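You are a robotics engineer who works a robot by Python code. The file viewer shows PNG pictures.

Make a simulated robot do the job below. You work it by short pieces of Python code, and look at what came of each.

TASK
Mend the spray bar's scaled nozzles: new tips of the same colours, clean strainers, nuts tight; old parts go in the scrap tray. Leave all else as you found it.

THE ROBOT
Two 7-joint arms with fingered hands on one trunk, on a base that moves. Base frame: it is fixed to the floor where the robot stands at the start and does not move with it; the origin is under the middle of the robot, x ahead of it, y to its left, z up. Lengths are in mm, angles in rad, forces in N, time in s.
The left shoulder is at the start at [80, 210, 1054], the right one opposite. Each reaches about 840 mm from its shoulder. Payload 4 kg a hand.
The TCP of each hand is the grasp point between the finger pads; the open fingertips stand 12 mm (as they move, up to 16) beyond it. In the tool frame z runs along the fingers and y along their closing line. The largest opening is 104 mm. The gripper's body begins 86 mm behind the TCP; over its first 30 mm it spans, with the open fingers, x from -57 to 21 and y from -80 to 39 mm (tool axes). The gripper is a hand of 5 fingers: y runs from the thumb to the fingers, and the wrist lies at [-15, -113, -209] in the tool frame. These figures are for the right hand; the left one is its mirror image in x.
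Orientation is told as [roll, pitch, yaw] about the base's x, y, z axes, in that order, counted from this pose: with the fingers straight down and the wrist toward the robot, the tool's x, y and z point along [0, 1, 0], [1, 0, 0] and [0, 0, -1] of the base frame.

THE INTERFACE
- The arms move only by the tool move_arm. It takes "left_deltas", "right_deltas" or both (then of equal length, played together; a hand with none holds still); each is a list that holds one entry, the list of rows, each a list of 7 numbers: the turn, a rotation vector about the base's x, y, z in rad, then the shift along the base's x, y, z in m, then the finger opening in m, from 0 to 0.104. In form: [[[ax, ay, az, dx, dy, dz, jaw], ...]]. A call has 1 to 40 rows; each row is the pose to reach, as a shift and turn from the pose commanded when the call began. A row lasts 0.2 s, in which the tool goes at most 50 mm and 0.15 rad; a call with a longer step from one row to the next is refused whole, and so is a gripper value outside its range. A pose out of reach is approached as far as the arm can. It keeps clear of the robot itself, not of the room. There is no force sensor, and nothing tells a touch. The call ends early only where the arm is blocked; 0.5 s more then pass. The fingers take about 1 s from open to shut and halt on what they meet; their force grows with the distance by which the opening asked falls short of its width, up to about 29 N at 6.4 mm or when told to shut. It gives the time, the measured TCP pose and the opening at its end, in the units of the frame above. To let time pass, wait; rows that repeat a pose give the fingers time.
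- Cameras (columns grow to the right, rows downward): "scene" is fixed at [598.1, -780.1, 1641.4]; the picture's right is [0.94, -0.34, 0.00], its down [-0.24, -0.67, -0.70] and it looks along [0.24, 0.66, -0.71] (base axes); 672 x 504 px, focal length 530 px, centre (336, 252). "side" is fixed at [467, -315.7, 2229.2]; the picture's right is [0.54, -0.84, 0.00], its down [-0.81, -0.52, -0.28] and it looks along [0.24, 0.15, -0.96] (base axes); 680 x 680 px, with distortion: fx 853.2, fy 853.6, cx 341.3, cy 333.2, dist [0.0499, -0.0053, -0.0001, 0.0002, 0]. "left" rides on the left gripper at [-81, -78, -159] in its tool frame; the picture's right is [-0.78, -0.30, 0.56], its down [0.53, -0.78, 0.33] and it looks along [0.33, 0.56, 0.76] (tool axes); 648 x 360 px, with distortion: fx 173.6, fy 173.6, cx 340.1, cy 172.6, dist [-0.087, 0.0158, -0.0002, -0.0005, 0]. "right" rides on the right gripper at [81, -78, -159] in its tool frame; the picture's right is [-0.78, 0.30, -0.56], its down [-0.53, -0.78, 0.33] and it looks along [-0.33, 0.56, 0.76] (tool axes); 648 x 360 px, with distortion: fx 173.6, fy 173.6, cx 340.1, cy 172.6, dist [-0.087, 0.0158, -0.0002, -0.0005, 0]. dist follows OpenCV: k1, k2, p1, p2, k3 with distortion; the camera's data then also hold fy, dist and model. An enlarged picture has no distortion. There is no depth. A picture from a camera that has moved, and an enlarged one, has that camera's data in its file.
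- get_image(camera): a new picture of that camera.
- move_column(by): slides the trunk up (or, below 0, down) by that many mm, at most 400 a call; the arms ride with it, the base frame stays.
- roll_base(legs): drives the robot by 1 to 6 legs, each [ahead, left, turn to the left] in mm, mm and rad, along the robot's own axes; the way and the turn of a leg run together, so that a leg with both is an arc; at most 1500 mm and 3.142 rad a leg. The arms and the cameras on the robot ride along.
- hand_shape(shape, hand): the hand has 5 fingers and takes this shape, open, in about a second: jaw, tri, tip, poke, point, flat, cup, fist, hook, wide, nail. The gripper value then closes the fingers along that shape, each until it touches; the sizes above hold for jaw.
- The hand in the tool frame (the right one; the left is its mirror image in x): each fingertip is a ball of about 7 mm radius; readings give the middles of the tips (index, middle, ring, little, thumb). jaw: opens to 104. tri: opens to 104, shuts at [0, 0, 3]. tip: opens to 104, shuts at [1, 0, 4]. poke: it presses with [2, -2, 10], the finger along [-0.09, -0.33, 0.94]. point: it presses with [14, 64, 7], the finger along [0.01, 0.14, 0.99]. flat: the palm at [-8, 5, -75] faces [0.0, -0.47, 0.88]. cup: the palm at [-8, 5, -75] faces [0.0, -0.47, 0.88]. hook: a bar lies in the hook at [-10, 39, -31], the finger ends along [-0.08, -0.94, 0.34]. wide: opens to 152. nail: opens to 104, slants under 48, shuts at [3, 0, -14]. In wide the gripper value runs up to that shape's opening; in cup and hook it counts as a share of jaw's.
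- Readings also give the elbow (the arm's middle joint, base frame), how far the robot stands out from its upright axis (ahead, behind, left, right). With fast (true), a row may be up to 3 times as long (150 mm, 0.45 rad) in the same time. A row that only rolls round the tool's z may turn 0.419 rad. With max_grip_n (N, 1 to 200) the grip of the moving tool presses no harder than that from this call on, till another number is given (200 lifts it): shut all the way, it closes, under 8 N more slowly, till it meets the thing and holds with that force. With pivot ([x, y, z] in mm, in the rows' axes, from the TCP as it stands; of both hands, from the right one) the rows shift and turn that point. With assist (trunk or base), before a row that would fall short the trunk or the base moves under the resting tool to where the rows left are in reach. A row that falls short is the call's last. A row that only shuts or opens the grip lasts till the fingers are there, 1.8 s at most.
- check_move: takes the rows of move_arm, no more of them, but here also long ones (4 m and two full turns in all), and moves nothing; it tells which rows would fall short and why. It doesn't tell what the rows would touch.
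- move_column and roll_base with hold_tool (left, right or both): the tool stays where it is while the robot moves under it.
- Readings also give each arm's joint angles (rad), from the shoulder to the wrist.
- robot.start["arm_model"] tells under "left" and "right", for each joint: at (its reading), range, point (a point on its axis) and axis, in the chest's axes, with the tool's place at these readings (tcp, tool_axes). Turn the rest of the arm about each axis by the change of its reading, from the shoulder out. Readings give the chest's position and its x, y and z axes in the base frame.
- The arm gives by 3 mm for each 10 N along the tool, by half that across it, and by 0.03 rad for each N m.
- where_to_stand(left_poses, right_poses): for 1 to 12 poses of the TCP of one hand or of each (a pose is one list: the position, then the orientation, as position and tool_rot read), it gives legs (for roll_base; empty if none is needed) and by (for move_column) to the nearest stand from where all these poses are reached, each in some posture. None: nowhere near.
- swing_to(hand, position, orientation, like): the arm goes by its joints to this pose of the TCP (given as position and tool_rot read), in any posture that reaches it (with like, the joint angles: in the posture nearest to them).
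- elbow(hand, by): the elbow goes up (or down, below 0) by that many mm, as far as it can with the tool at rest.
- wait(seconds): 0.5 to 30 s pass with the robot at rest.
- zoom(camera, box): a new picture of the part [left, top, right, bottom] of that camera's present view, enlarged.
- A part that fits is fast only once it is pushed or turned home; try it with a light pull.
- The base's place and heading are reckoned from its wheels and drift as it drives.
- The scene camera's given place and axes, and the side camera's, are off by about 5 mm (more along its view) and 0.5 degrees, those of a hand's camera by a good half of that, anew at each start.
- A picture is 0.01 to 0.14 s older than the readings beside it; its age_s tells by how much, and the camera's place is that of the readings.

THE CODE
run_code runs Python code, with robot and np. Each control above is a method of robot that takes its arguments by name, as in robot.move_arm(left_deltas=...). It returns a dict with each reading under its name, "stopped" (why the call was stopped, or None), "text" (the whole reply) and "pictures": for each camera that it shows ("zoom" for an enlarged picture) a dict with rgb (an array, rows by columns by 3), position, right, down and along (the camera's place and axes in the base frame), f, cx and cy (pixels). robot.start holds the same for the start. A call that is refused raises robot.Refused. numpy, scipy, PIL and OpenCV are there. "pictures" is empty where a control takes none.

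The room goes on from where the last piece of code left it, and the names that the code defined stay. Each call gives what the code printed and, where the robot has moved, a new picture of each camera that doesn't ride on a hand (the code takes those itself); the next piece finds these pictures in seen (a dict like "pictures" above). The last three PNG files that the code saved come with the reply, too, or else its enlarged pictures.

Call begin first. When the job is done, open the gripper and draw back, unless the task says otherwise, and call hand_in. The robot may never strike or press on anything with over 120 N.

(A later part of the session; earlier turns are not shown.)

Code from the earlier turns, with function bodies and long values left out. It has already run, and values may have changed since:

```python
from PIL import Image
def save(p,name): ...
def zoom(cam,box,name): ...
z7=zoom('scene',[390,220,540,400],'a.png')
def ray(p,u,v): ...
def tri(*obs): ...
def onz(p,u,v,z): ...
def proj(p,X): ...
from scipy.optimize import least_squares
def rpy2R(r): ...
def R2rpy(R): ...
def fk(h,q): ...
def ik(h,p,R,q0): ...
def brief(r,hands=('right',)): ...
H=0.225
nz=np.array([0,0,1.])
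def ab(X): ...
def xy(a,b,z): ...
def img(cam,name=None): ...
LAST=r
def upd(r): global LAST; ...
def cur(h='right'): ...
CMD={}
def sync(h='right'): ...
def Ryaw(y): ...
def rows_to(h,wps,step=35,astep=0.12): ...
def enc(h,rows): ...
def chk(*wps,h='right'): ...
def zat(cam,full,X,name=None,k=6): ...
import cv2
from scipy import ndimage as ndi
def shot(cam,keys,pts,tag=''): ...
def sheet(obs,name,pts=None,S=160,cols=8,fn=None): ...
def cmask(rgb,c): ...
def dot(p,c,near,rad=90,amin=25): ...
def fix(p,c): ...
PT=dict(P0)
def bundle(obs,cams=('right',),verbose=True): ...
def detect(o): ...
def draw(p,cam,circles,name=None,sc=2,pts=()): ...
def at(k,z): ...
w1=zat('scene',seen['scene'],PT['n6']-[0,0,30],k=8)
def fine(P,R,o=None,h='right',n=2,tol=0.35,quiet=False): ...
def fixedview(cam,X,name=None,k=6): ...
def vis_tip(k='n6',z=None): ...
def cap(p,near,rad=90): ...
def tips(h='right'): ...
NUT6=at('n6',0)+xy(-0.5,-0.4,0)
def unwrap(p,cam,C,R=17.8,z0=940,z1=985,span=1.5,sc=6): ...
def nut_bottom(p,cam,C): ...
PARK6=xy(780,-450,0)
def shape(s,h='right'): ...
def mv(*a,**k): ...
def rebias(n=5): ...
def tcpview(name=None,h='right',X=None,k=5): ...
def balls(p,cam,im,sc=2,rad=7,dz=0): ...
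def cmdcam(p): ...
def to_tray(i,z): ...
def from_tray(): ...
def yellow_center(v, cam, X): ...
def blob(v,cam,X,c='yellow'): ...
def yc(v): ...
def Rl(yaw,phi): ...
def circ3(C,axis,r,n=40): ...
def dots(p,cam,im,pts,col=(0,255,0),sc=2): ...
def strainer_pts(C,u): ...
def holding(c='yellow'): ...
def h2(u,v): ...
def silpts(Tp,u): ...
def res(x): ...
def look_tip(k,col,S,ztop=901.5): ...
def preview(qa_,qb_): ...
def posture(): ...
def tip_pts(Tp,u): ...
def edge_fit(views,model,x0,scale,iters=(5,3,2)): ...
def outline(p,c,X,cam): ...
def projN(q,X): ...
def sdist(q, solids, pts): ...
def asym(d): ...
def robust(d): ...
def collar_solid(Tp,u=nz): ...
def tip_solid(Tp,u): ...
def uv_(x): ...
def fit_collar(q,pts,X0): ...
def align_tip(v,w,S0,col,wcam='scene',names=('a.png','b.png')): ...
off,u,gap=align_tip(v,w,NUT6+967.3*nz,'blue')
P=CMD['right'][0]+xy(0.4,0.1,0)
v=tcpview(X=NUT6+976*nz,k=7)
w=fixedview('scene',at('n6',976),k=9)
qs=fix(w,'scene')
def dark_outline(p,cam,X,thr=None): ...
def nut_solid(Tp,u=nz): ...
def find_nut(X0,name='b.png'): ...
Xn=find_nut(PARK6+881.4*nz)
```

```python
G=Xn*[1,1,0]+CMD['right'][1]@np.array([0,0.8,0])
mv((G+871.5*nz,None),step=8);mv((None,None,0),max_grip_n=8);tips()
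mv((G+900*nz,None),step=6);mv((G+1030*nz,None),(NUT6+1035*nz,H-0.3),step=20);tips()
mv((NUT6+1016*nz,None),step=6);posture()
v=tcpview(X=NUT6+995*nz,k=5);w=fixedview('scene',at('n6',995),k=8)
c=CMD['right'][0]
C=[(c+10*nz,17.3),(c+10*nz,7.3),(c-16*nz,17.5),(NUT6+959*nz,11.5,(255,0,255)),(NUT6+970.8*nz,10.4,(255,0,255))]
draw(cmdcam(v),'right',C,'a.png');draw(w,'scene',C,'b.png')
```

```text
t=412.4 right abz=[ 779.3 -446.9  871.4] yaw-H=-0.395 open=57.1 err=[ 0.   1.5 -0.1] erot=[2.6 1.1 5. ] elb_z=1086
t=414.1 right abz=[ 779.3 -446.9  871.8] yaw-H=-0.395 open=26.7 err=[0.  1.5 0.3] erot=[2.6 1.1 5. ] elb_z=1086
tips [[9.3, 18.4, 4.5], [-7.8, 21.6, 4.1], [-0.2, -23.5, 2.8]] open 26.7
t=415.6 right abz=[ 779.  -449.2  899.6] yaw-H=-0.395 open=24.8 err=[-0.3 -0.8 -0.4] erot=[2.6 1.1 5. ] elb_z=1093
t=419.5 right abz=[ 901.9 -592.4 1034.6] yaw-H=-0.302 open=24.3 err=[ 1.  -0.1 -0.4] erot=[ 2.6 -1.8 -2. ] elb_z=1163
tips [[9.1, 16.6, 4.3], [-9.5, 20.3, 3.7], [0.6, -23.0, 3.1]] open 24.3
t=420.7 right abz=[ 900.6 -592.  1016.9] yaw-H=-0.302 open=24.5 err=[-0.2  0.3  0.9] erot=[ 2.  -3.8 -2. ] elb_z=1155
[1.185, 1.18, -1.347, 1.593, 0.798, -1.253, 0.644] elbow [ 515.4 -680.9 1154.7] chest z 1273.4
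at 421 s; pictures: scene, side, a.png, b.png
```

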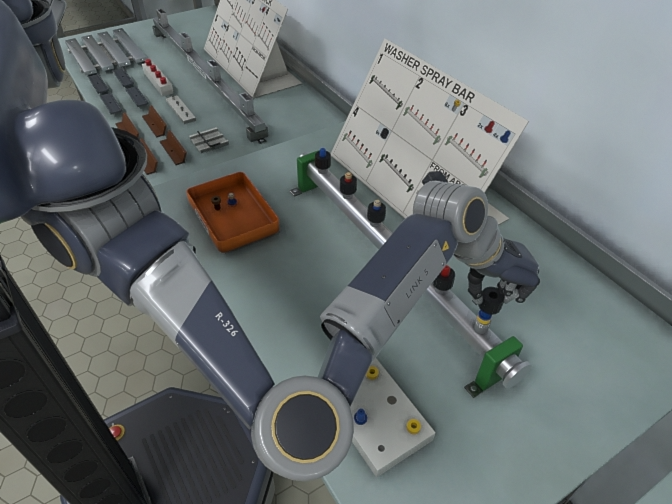

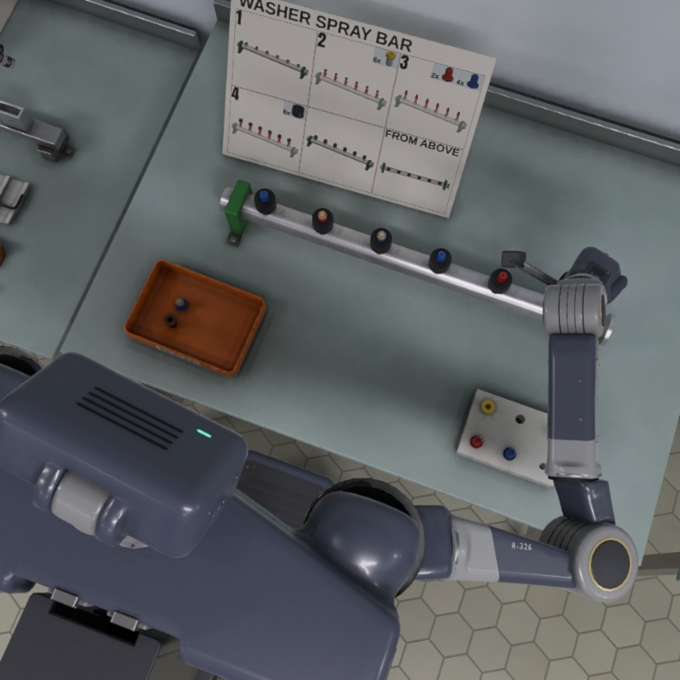

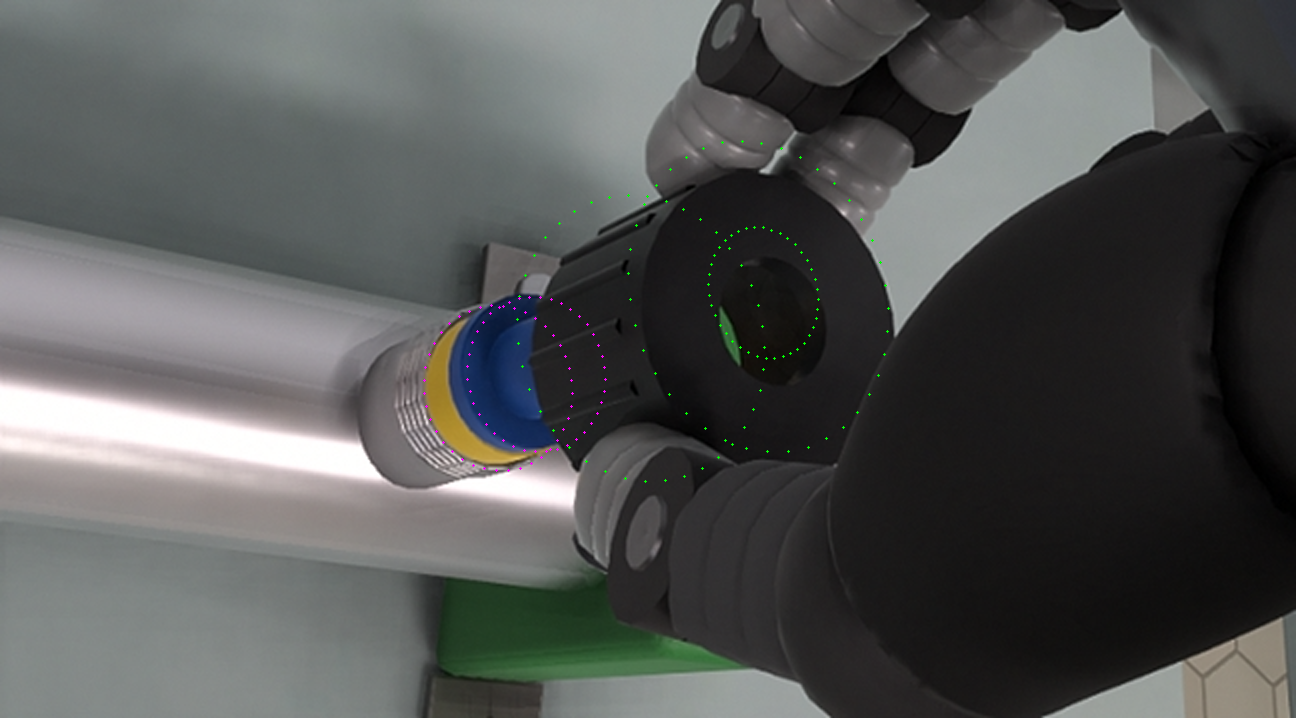

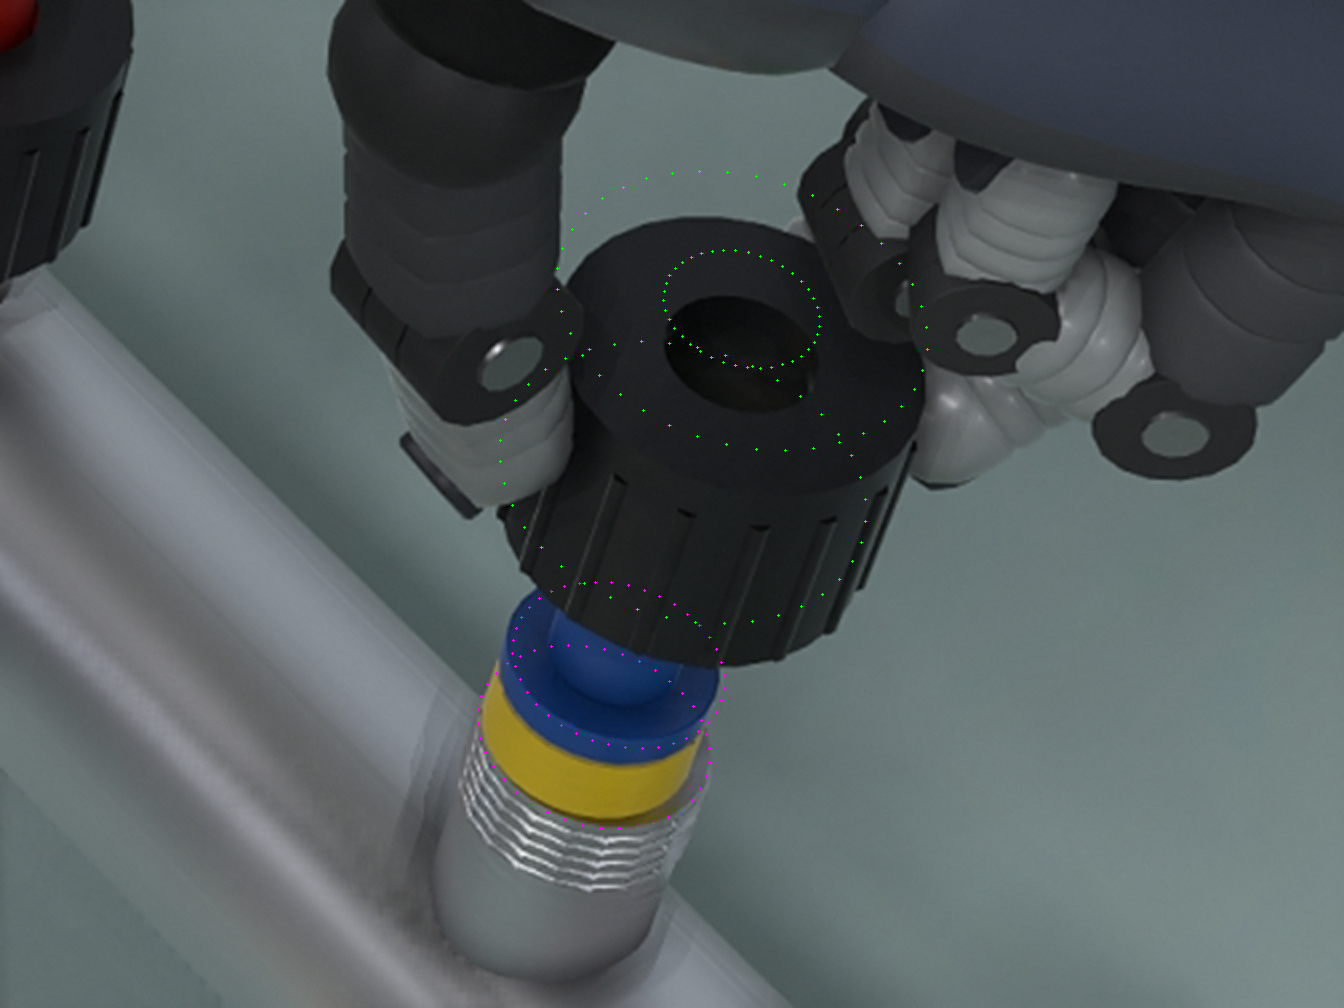

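```python
qh=fix(cmdcam(v),'right');qs=fix(w,'scene')
X,e=tri((qh,*h2(773+4,322+4)),(qs,*h2(742,354)));print(ab(X),e,ab(X-CMD['right'][0]))
tgtxy=NUT6+xy(-0.2,0.2,0)
dn=(tgtxy-X)*[1,1,0];NOFF=X[2]-CMD['right'][0][2];print(ab(dn),NOFF)
P=CMD['right'][0]+dn;P[2]=0
mv((P+1016*nz,None),step=3);mv((P+(1000-NOFF)*nz,None),step=4);tips()
v=tcpview(X=NUT6+980*nz,k=5);w=fixedview('scene',at('n6',980),k=8)
c=tgtxy+1000*nz
C=[(c,17.3),(c,7.3),(c-26*nz,17.5),(NUT6+959*nz,11.5,(255,0,255))]
a_=draw(cmdcam(v),'right',C);b_=draw(w,'scene',C);Image.fromarray(np.hstack([a_[:700,300:1000],b_[180:880,330:1030]])).save('a.png')
```

```text
[ 898.1 -595.6 1024.2] [np.float64(0.1839796460784927), np.float64(0.18397964607832534)] [-2.8 -3.2  8.2]
[ 2.6  3.4 -0. ] 8.1961752358186
t=421.4 right abz=[ 904.7 -588.4 1016. ] yaw-H=-0.302 open=24.5 err=[1.3 0.5 0. ] erot=[ 2.  -3.8 -2. ] elb_z=1156
t=423.2 right abz=[ 903.2 -589.5  991.5] yaw-H=-0.302 open=25.2 err=[-0.2 -0.6 -0.3] erot=[ 2.  -3.8 -2. ] elb_z=1139
tips [[8.2, 16.8, 4.7], [-9.5, 20.3, 3.7], [-1.0, -22.9, 3.4]] open 25.2
at 423 s; pictures: scene, side, a.png
```

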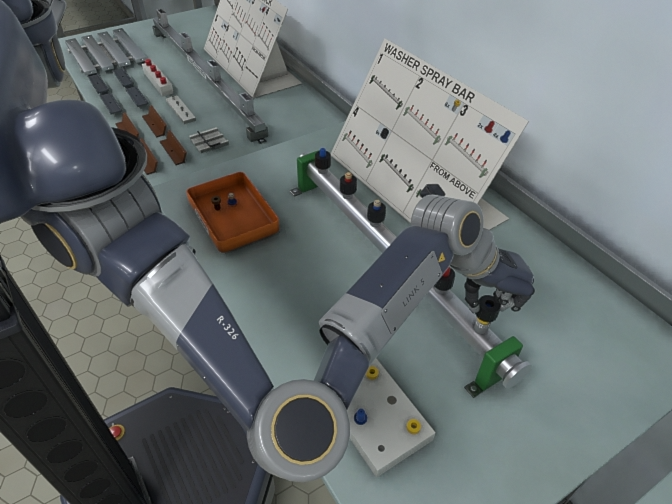

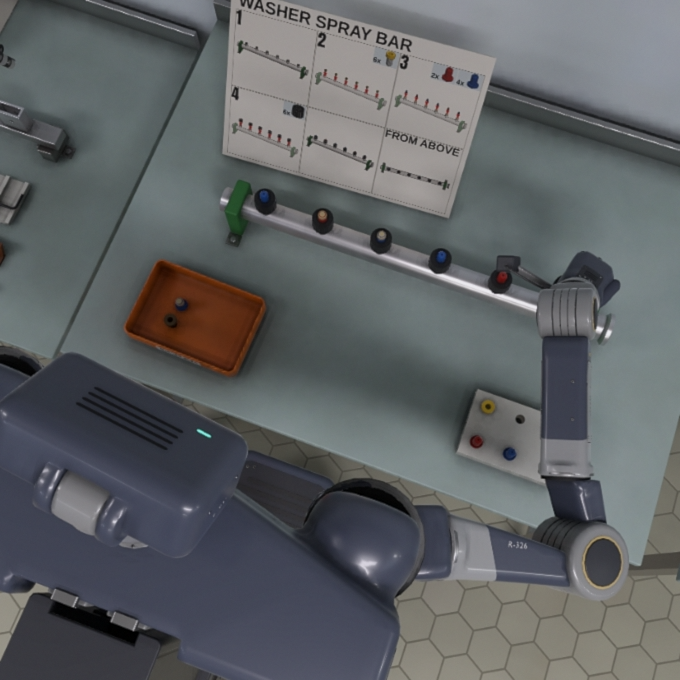

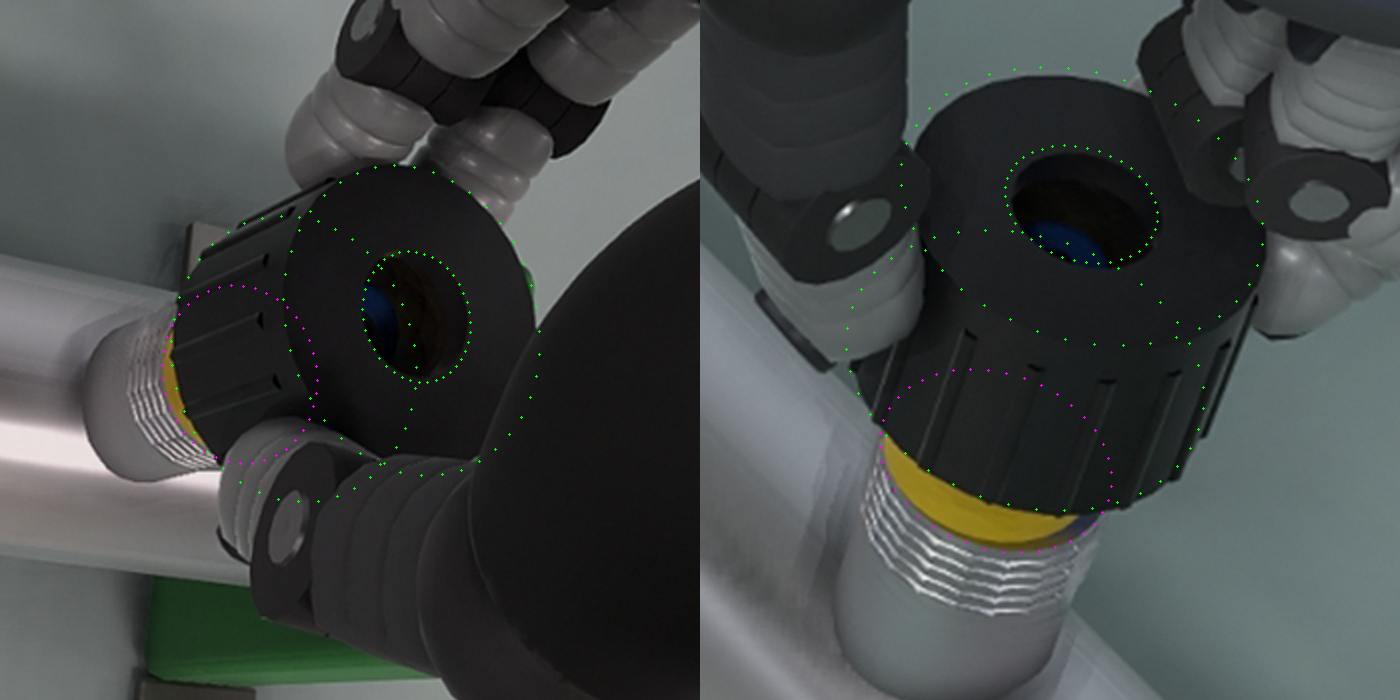

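```python
P=P+xy(0.1,0.7,0)
mv((P+(988-NOFF)*nz,None),step=1.5);tips();v=tcpview('b.png',X=NUT6+975*nz,k=6)
mv((P+(979.5-NOFF)*nz,None),step=1.5);tips()
v=tcpview(X=NUT6+970*nz,k=5);w=fixedview('scene',at('n6',970),k=8)
c=tgtxy+980*nz
C=[(c,17.3),(c,7.3),(c-26*nz,17.5)]
a_=draw(cmdcam(v),'right',C);b_=draw(w,'scene',C);Image.fromarray(np.hstack([a_[:700,300:1000],b_[180:880,330:1030]])).save('a.png');print(nut_bottom(w,'scene',PT['n6']))
```

```text
t=425.4 right abz=[ 903.2 -586.1  979.4] yaw-H=-0.302 open=25.2 err=[-0.3  2.1 -0.4] erot=[ 2.  -3.8 -2. ] elb_z=1136
tips [[8.2, 16.8, 4.7], [-9.5, 20.3, 3.7], [-1.0, -22.9, 3.4]] open 25.2
t=427.0 right abz=[ 903.8 -588.6  973.4] yaw-H=-0.304 open=25.3 err=[ 0.3 -0.4  2.1] erot=[ 0.1 -6.3 -4. ] elb_z=1130
tips [[8.2, 16.8, 4.7], [-9.5, 20.3, 3.7], [-1.0, -22.9, 3.4]] open 25.3
953.9958158995815
at 427 s; pictures: scene, side, b.png, a.png
```

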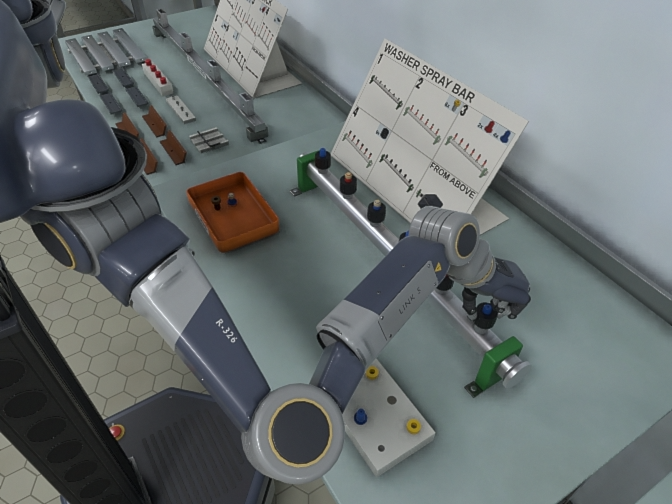

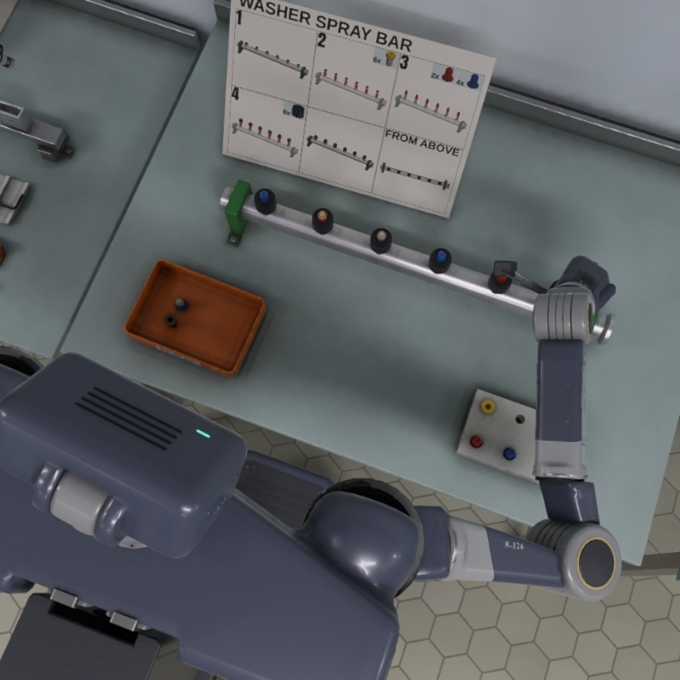

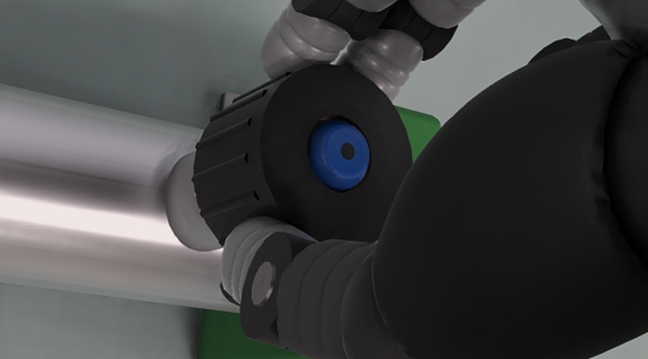

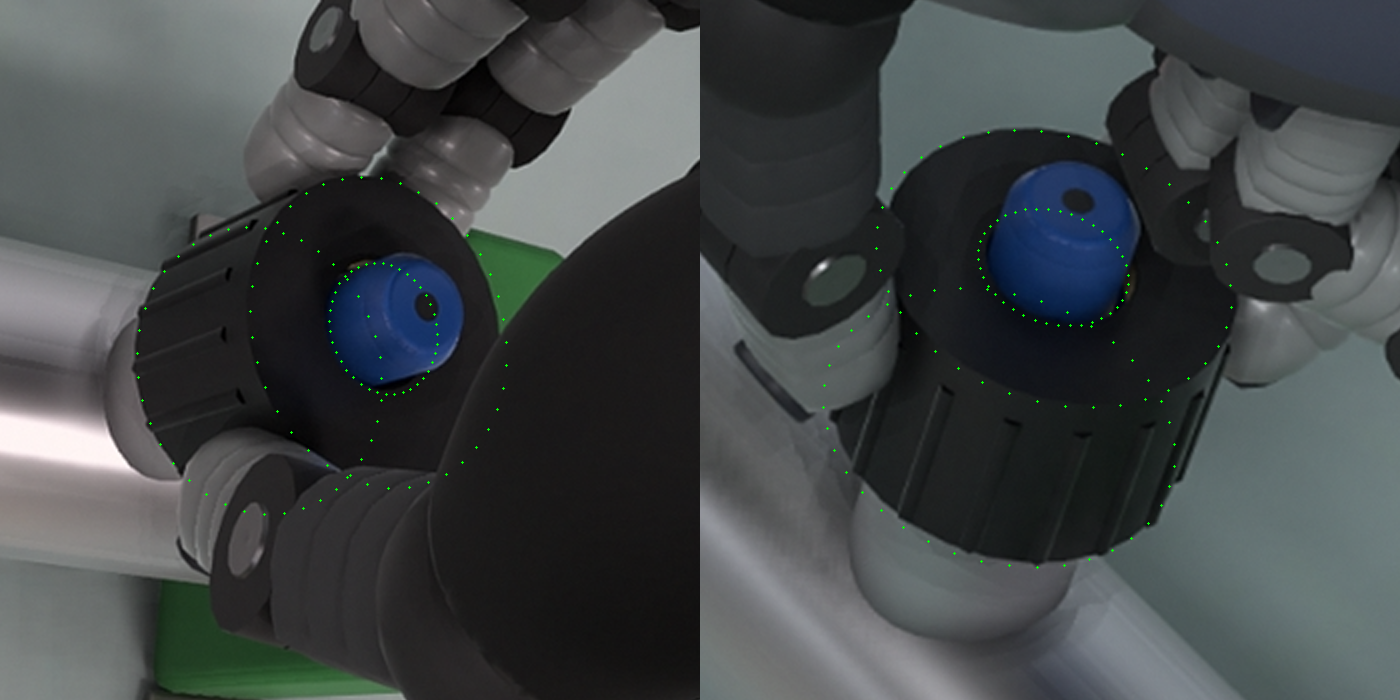

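```python
def stroke_in(C,b0,y0=1.3,y1=-1.1,F=15,press=0.8):
    zc=b0+17.0
    mv((C+zc*nz,H+y0,None),astep=0.3,quiet=True)
    mv((None,None,0),max_grip_n=F,quiet=True)
    mv((C+(zc-press)*nz,H+y0-0.15),(C+(zc-press-0.32*(y0-y1))*nz,H+y1),astep=0.14);tips()
    mv((None,None,58),quiet=True)
mv((None,None,58));C6=NUT6+xy(0.3,0,0)
b0=954.0
for s in range(3):
    stroke_in(C6,b0)
    mv((C6+(b0+17)*nz,H-0.5),astep=0.3,quiet=True)
    w=fixedview('scene',at('n6',965),k=8);b0=nut_bottom(w,'scene',PT['n6']);print('bottom',b0)
save(w,'a.png')
```

```text
t=428.7 right abz=[ 903.3 -589.6  970.4] yaw-H=-0.304 open=58.8 err=[-0.2 -1.4 -0.9] erot=[ 2.6 -1.8 -4. ] elb_z=1130
t=437.9 right abz=[ 901.7 -592.9  969.7] yaw-H=-1.098 open=23.7 err=[ 0.6 -0.6  0.3] erot=[-2.7 -1.4  2. ] elb_z=1131
tips [[10.1, 18.5, 4.1], [-9.2, 18.6, 4.8], [1.2, -23.0, 3.2]] open 23.7
bottom 953.1589958158996
t=448.8 right abz=[ 902.8 -592.4  969. ] yaw-H=-1.107 open=24.8 err=[ 1.7 -0.   0.4] erot=[-3.6  0.4 -7. ] elb_z=1139
tips [[8.7, 19.0, 5.1], [-8.7, 19.0, 2.8], [0.1, -22.5, 2.7]] open 24.8
bottom 952.489539748954
t=459.7 right abz=[ 901.5 -592.1  968.6] yaw-H=-1.107 open=25.7 err=[0.4 0.2 0.7] erot=[-4.5 -4.5 -7. ] elb_z=1152
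tips [[9.1, 18.0, 3.5], [-9.0, 19.4, 3.8], [0.1, -23.4, 2.6]] open 25.7
bottom 951.652719665272
at 462 s; pictures: scene, side, a.png
```

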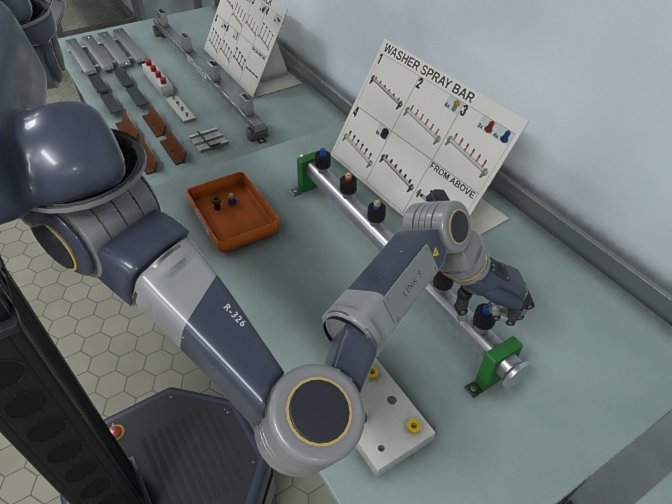

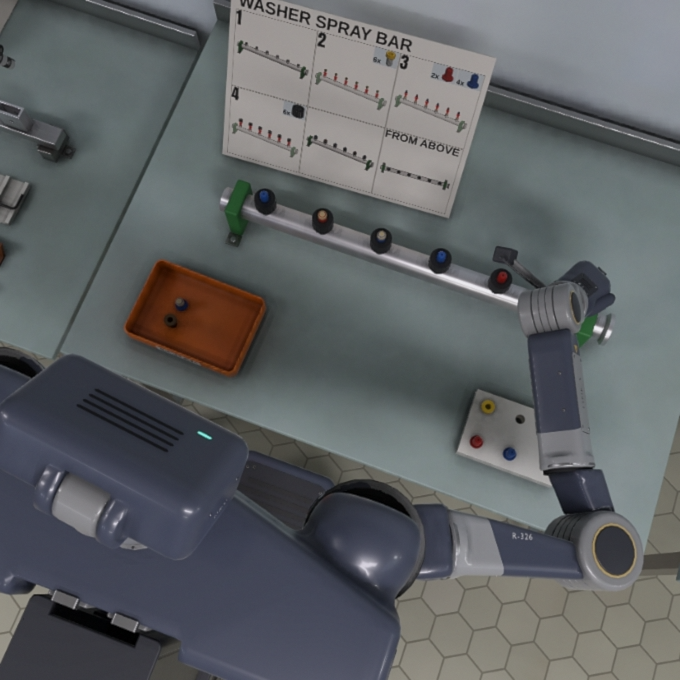

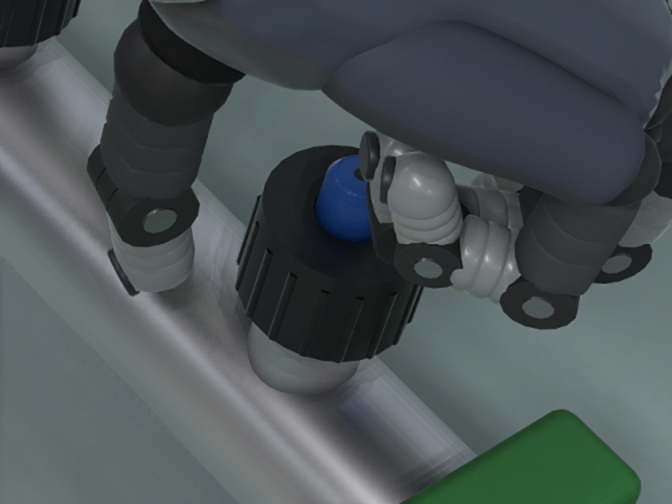

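```python
for s in range(4):
    stroke_in(C6,b0)
    mv((C6+(b0+17)*nz,H-0.5),astep=0.3,quiet=True)
    w=fixedview('scene',at('n6',965),k=8);b0=nut_bottom(w,'scene',PT['n6']);print('bottom',b0)
Image.fromarray(np.vstack([unwrap(x,'scene',PT['n6']) for x in (w1,w)])).save('a.png')
```

```text
t=470.2 right abz=[ 902.3 -592.2  966.9] yaw-H=-1.104 open=25.5 err=[ 1.2  0.1 -0.2] erot=[-0.9 -2.7 -4. ] elb_z=1168
tips [[8.6, 17.8, 3.8], [-9.1, 19.7, 3.4], [-0.1, -23.6, 3.6]] open 25.5
bottom 950.9832635983264
t=481.1 right abz=[ 902.6 -592.2  967.4] yaw-H=-1.101 open=26.4 err=[1.5 0.1 1. ] erot=[ 0.5 -3.1 -1. ] elb_z=1176
tips [[10.0, 18.7, 3.3], [-9.4, 18.8, 3.5], [1.0, -23.1, 2.9]] open 26.4
bottom 950.1464435146444
t=491.9 right abz=[ 901.5 -593.8  966.6] yaw-H=-1.106 open=25.7 err=[ 0.4 -1.5  1. ] erot=[-6.7 -0.  -6. ] elb_z=1194
tips [[8.8, 17.8, 4.3], [-8.5, 19.0, 5.0], [1.1, -22.6, 2.4]] open 25.7
bottom 949.4769874476988
t=503.4 right abz=[ 903.1 -592.6  966.9] yaw-H=-1.103 open=24.9 err=[ 2.  -0.3  2. ] erot=[-1.3 -4.  -3. ] elb_z=1209
tips [[9.5, 18.0, 3.9], [-9.0, 18.9, 4.3], [2.5, -21.7, 3.3]] open 24.9
bottom 948.6401673640167
at 506 s; pictures: scene, side, a.png
```

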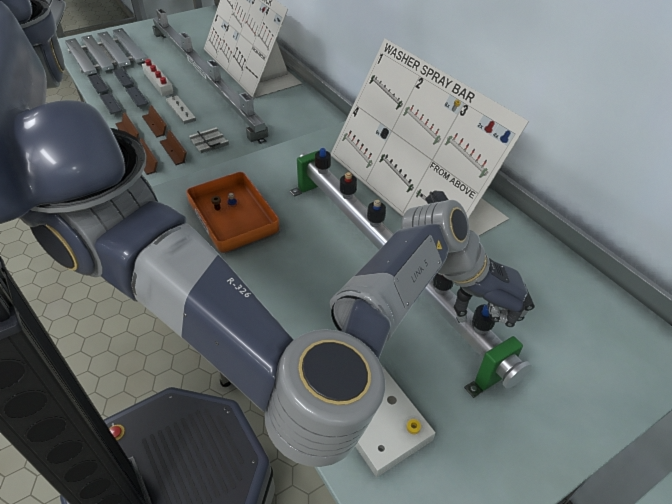

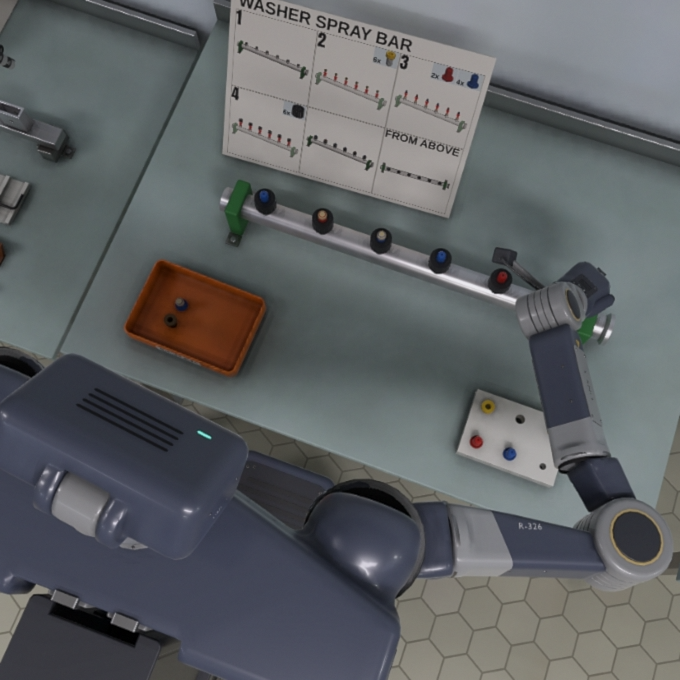

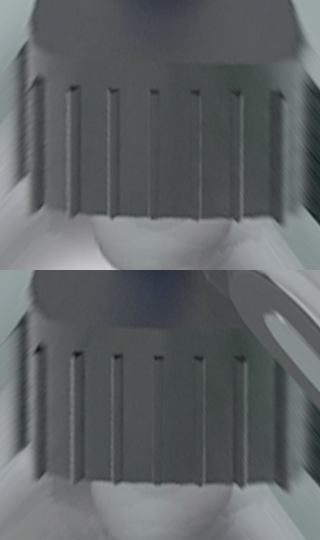

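```python
def rib_phase(p,cam,C,zb=948,a0=-0.75,a1=0.8):
    q=fix(p,cam);d=q['position']-C;t0=np.arctan2(d[1],d[0])
    u=unwrap(p,cam,C,R=17.6,z0=zb+2,z1=zb+10,span=1.5).astype(float).mean(2).mean(0)
    ts=t0+np.linspace(-1.5,1.5,len(u));hp=np.abs(u-ndi.median_filter(u,21));m=(ts>t0+a0)&(ts<t0+a1)
    z=(np.minimum(hp[m],12)*np.exp(16j*ts[m])).sum();return round(float(np.angle(z)/16%(np.pi/8)),3),round(float(abs(z)/np.minimum(hp[m],12).sum()),2)
print('orig',rib_phase(w1,'scene',PT['n6']),'now',rib_phase(w,'scene',PT['n6']))
stroke_in(C6,b0,y0=0.9,y1=-0.4)
w=fixedview('scene',at('n6',965),k=8);print(nut_bottom(w,'scene',PT['n6']),rib_phase(w,'scene',PT['n6']))
mv((C6+965*nz,H+0.1),astep=0.3,quiet=True);mv((None,None,0),max_grip_n=200,quiet=True);tips()
ims=[]
for y in (-0.2,-0.4,-0.55,-0.7,-0.85,-1.0):
    mv((C6+964.5*nz,H+y),astep=0.1);tips()
    w=fixedview('scene',at('n6',965),k=8);print('   ',nut_bottom(w,'scene',PT['n6']),rib_phase(w,'scene',PT['n6'],a0=-0.3));ims.append(unwrap(w,'scene',PT['n6']))
    if abs(LAST['right_fingertips'][4][0])>7: break
while len(ims)%3: ims.append(ims[0]*0)
Image.fromarray(np.hstack([np.vstack(ims[i:i+3]) for i in range(0,len(ims),3)])).save('a.png');v=tcpview('b.png')
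```

```text
orig (0.352, 0.6) now (0.385, 0.55)
t=512.1 right abz=[ 902.1 -590.5  966.4] yaw-H=-0.393 open=25.5 err=[1.  1.8 2. ] erot=[-0.6 -4.1  7. ] elb_z=1244
tips [[10.0, 18.1, 5.1], [-8.9, 20.6, 4.5], [-1.1, -22.5, 2.8]] open 25.5
948.3054393305439 (0.248, 0.6)
tips [[9.4, 20.2, 2.5], [-8.2, 20.3, 4.7], [0.1, -22.1, 2.4]] open 29.7
t=518.2 right abz=[ 900.2 -592.   964.1] yaw-H=-0.198 open=23.7 err=[-0.9  0.3 -0.4] erot=[ 2.  -0.4  2. ] elb_z=1263
tips [[10.3, 19.2, 1.8], [-7.4, 19.6, 3.3], [-1.7, -20.9, 2.1]] open 23.7
    948.3054393305439 (0.381, 0.6)
t=519.0 right abz=[ 900.2 -592.2  964.2] yaw-H=-0.398 open=23.4 err=[-0.9  0.1 -0.3] erot=[-0.9  0.4  2. ] elb_z=1252
tips [[9.8, 19.6, 3.6], [-7.1, 19.6, 3.7], [-1.3, -21.1, 2.1]] open 23.4
    948.1380753138076 (0.222, 0.59)
t=519.8 right abz=[ 900.2 -592.   964.1] yaw-H=-0.544 open=23.8 err=[-0.9  0.3 -0.4] erot=[ 2.9 -2.9  6. ] elb_z=1252
tips [[9.2, 18.9, 3.6], [-7.1, 19.6, 3.7], [-0.7, -22.3, 1.5]] open 23.8
    948.1380753138076 (0.099, 0.56)
t=520.5 right abz=[ 900.1 -591.3  963.6] yaw-H=-0.693 open=23.3 err=[-1.1  1.  -0.9] erot=[ 2.2 -0.5  7. ] elb_z=1245
tips [[9.2, 18.9, 3.6], [-7.1, 19.6, 3.7], [-0.7, -22.3, 1.5]] open 23.3
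    948.1380753138076 (0.356, 0.6)
t=521.3 right abz=[ 902.3 -589.4  964.4] yaw-H=-0.841 open=23.2 err=[ 1.1  3.  -0.1] erot=[ 0.7 -0.7  9. ] elb_z=1244
tips [[8.6, 17.9, 2.6], [-10.2, 20.2, 4.0], [3.0, -19.6, 2.7]] open 23.2
    948.1380753138076 (0.306, 0.57)
t=522.1 right abz=[ 902.5 -589.4  964.4] yaw-H=-0.985 open=23.1 err=[ 1.4  2.9 -0.1] erot=[ 2.5 -2.  15. ] elb_z=1237
tips [[8.6, 17.9, 2.6], [-7.6, 21.5, 4.4], [1.2, -19.9, 2.0]] open 23.1
    948.1380753138076 (0.243, 0.57)
at 522 s; pictures: scene, side, a.png, b.png
```

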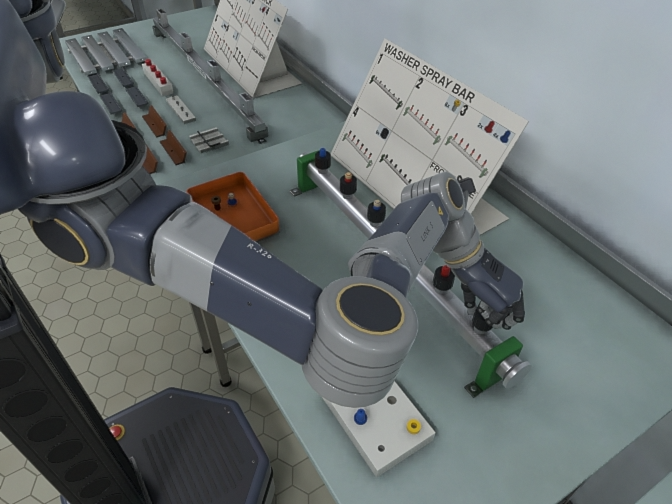

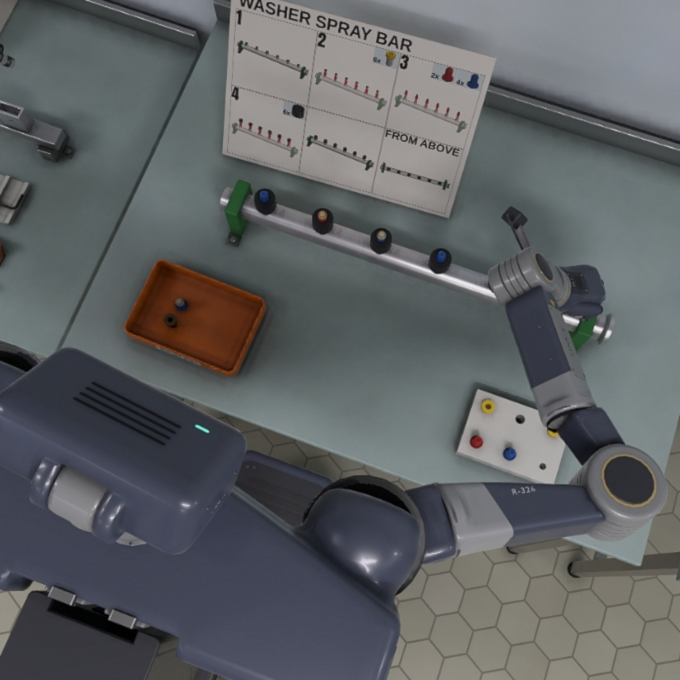

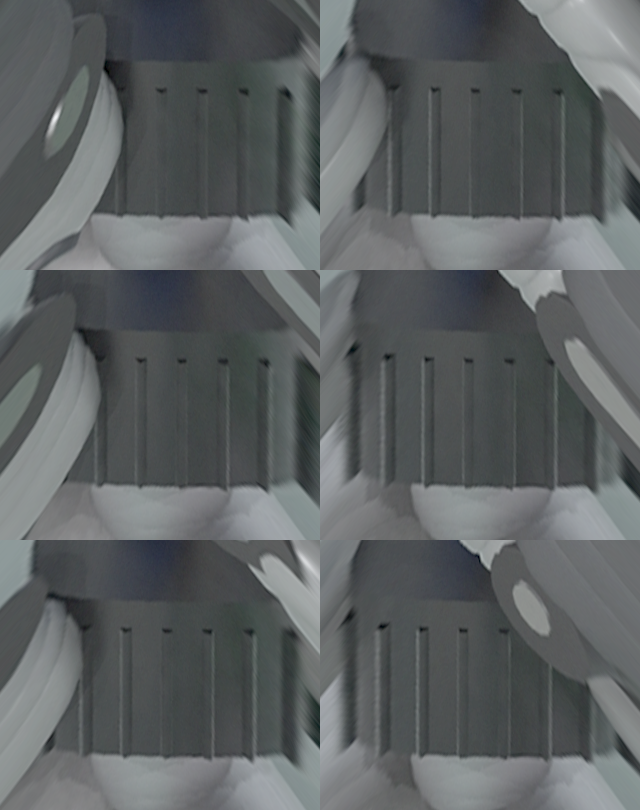

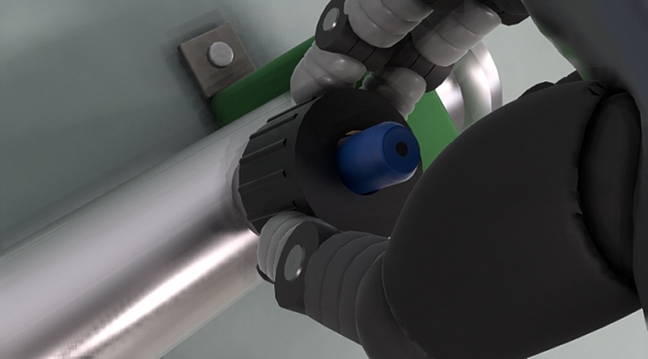

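```python
mv((None,None,58),quiet=True);mv((C6+965*nz,H-0.3),astep=0.3,quiet=True)
w=fixedview('scene',at('n6',965),k=8);print('free',rib_phase(w,'scene',PT['n6'],a0=-0.3));posture()
mv((C6+965*nz,H-0.1),quiet=True);mv((None,None,0),max_grip_n=200,quiet=True);tips()
for y in (-0.25,-0.4,-0.55,-0.7,-0.85):
    mv((C6+964.7*nz,H+y),astep=0.1);tips()
    w=fixedview('scene',at('n6',965),k=8);print('   ',nut_bottom(w,'scene',PT['n6']),rib_phase(w,'scene',PT['n6'],a0=-0.3))
    if abs(LAST['right_fingertips'][4][0])>8: break
v=tcpview('b.png')
```

```text
free (0.234, 0.58)
[1.175, 1.457, -1.845, 1.538, 0.915, -0.843, 0.969] elbow [ 525.9 -704.6 1253.8] chest z 1282.3
tips [[9.3, 18.2, 3.5], [-8.4, 19.9, 4.0], [0.8, -23.3, 1.5]] open 29.7
t=528.2 right abz=[ 902.6 -590.1  964.4] yaw-H=-0.245 open=25.6 err=[ 1.5  2.3 -0.3] erot=[-2.2 -4.6  5. ] elb_z=1257
tips [[9.2, 17.6, 4.0], [-10.7, 20.3, 4.3], [-2.9, -21.5, 2.4]] open 25.6
    948.1380753138076 (0.235, 0.61)
t=529.1 right abz=[ 903.2 -590.8  964.4] yaw-H=-0.382 open=22.8 err=[ 2.   1.5 -0.3] erot=[ 0.6 -8.9 18. ] elb_z=1254
tips [[9.4, 17.5, 2.8], [-8.8, 21.5, 3.6], [-4.9, -21.6, 1.6]] open 22.8
    948.1380753138076 (0.217, 0.66)
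t=529.9 right abz=[ 903.5 -591.   964.6] yaw-H=-0.534 open=22.7 err=[ 2.4  1.3 -0.1] erot=[-1.4 -6.2 16. ] elb_z=1245
tips [[10.4, 17.2, 3.5], [-8.8, 21.5, 3.6], [-4.9, -20.3, 2.0]] open 22.7
    948.1380753138076 (0.088, 0.54)
t=530.7 right abz=[ 903.  -589.2  965.6] yaw-H=-0.679 open=22.7 err=[1.9 3.1 0.9] erot=[-2.4 -4.5 21. ] elb_z=1242
tips [[8.0, 17.2, 3.1], [-11.1, 21.0, 4.3], [-0.4, -20.8, 2.5]] open 22.7
    948.1380753138076 (0.289, 0.66)
t=531.5 right abz=[ 904.2 -589.6  965.1] yaw-H=-0.820 open=22.7 err=[3.1 2.7 0.4] erot=[ 0.4 -6.4 30. ] elb_z=1240
tips [[8.0, 17.2, 3.1], [-11.1, 21.0, 4.3], [-1.9, -21.5, 2.0]] open 22.7
    948.1380753138076 (0.187, 0.52)
at 531 s; pictures: scene, side, b.png
```

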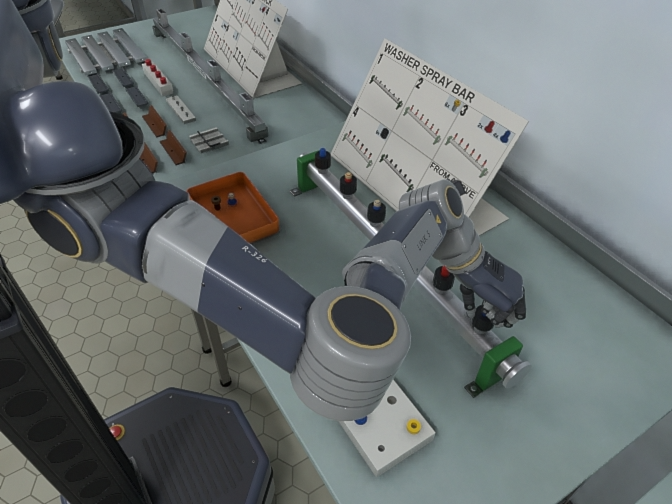

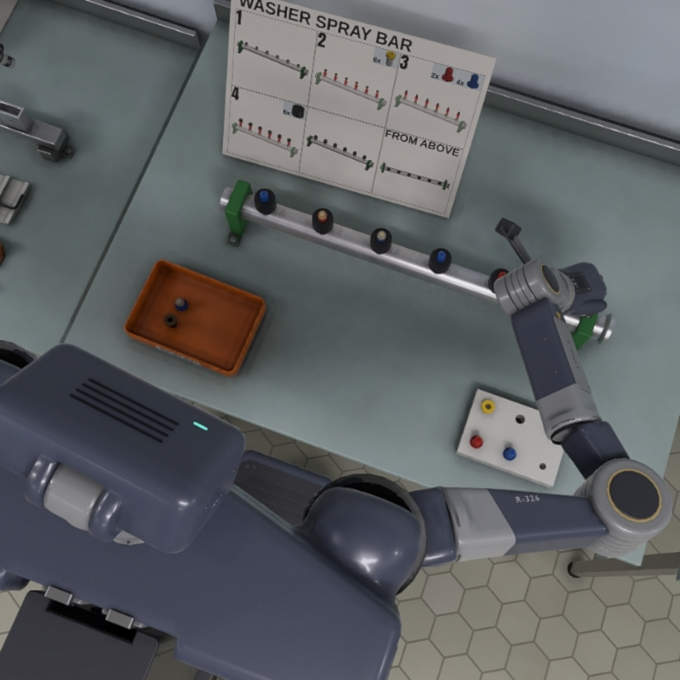

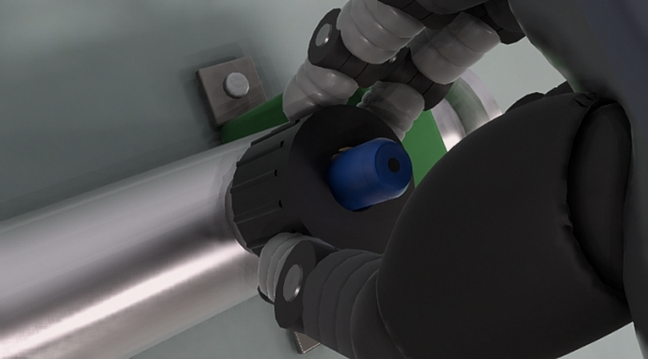

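```python
mv((None,None,58),quiet=True);mv((C6+965*nz,H-0.5),astep=0.3,quiet=True)
def nut_bottom2(p,cam,C):
    u=unwrap(p,cam,C,R=17.3,z0=940,z1=960,span=0.4,sc=12).astype(float).mean(2).mean(1)
    g=np.diff(ndi.gaussian_filter1d(u,2));i=np.argmax(g);j=np.arange(max(i-8,0),min(i+9,len(g)));wt=np.maximum(g[j]-0.2*g[i],0)
    return round(960-((j*wt).sum()/wt.sum()+.5)*20/(len(u)-1),3)
w=fixedview('scene',at('n6',965),k=8);print('orig',nut_bottom2(w1,'scene',PT['n6']),'now',nut_bottom2(w,'scene',PT['n6']),rib_phase(w,'scene',PT['n6'],a0=-0.3))
print('orig z7',nut_bottom2(z7,'scene',PT['n6']),nut_bottom2(z7,'scene',PT['n5']),nut_bottom2(z7,'scene',PT['n4']))
Image.fromarray(np.vstack([unwrap(x,'scene',PT['n6']) for x in (w1,w)])).save('a.png')
```

```text
orig 947.963 now 947.909 (0.212, 0.58)
orig z7 948.306 948.84 949.294
at 534 s; pictures: scene, side, a.png
```

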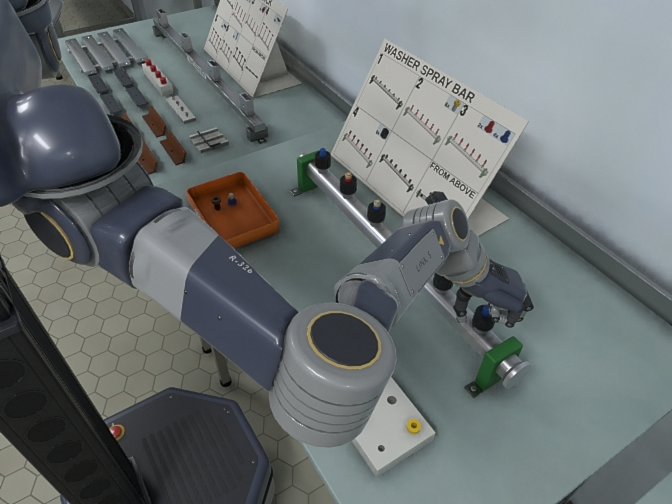

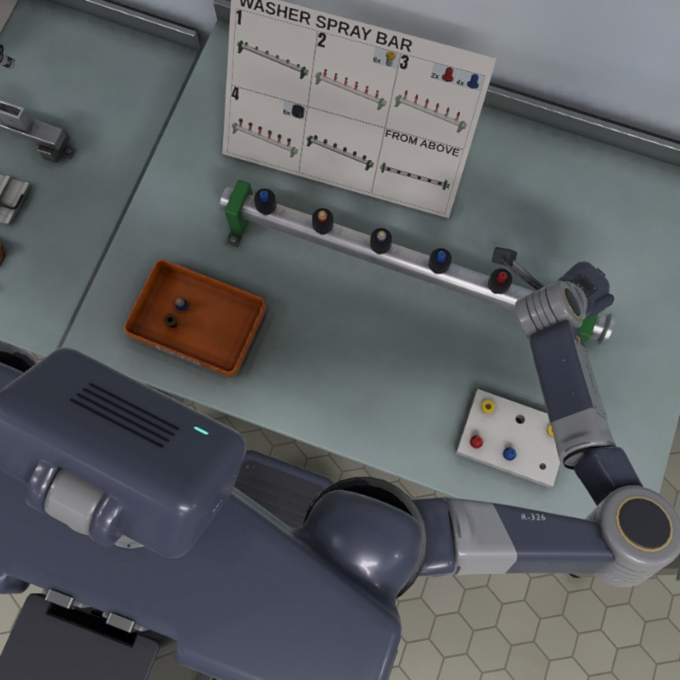

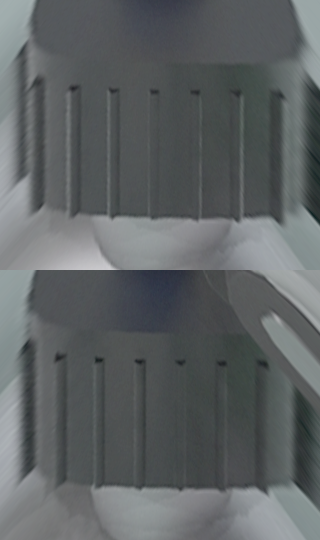

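```python
mv((C6+1040*nz,None),step=15)
mv((xy(880,-600,1045),H+0.2))
REF={}
for k in ('n2','n3'):
    REF[k]=fixedview('scene',at(k,965),k=8);print(k,nut_bottom2(REF[k],'scene',PT[k]),rib_phase(REF[k],'scene',PT[k]))
Image.fromarray(np.hstack([REF['n2']['rgb'],REF['n3']['rgb']])).save('a.png')
mv((at('n3',1045),H-0.4,60));posture()
upd(robot.elbow(hand='right',by=-120));posture()
def look_cap(k):
    v=tcpview(X=at(k,975),k=6);c=cmdcam(v);q=fix(c,'right')
    uv=cap(v,proj(q,PT[k]),60);X=onz(q,*uv,990.2);print('cap at',ab(X));return X*[1,1,0],(q,*uv)
obs3=[]
for z,y in ((1010,0.8),(1005,-0.2),(1005,-1.0)):
    mv((at('n3',z),H+y));X,o=look_cap('n3');obs3.append(o)
X,e=tri(*obs3);print(ab(X),e,ab(PT['n3']));C3=X*[1,1,0];posture()
```

```text
t=535.3 right abz=[ 900.7 -592.  1040.4] yaw-H=-0.505 open=56.6 err=[-0.4  0.3  0.4] erot=[-3.1  0.6 -5. ] elb_z=1288
t=537.0 right abz=[ 879.  -599.2 1045.5] yaw-H=0.204 open=56.6 err=[-1.   0.8  0.5] erot=[-1.6  2.7  4. ] elb_z=1267
n2 948.858 (0.338, 0.67)
n3 948.838 (0.349, 0.66)
t=539.9 right abz=[ 903.4 -291.6 1044.4] yaw-H=-0.396 open=58.3 err=[ 1.   0.3 -0.6] erot=[-0.7  3.5  4. ] elb_z=1288
[0.377, 1.606, -1.674, 1.58, 0.958, -1.501, 1.651] elbow [ 699.2 -548.2 1287.9] chest z 1274.9
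[0.34, 1.229, -1.279, 1.578, 0.559, -1.77, 1.37] elbow [ 685.6 -531.7 1169.1] chest z 1272.3
t=544.3 right abz=[ 902.3 -292.3 1009.7] yaw-H=0.801 open=58.3 err=[-0.1 -0.4 -0.3] erot=[-2.8 -1.5  1. ] elb_z=1148
cap at [ 902.7 -291.8  990.2]
t=546.5 right abz=[ 901.5 -290.7 1004.2] yaw-H=-0.198 open=58.3 err=[-1.   1.2 -0.8] erot=[ 1.  -0.2  2. ] elb_z=1138
cap at [ 903.8 -292.1  990.2]
t=548.3 right abz=[ 902.2 -290.7 1006. ] yaw-H=-1.000 open=58.3 err=[-0.3  1.2  1. ] erot=[-3.4 -2.2  0. ] elb_z=1146
cap at [ 903.3 -291.7  990.2]
[ 903.3 -292.   989.9] [np.float64(0.44838671404417807), np.float64(0.5389595958557349), np.float64(0.0970953445553055)] [ 902.4 -291.9  990.1]
[0.112, 1.154, -1.215, 1.297, 0.426, -2.016, 1.848] elbow [ 695.5 -468.  1146.2] chest z 1274.9
at 548 s; pictures: scene, side, a.png
```

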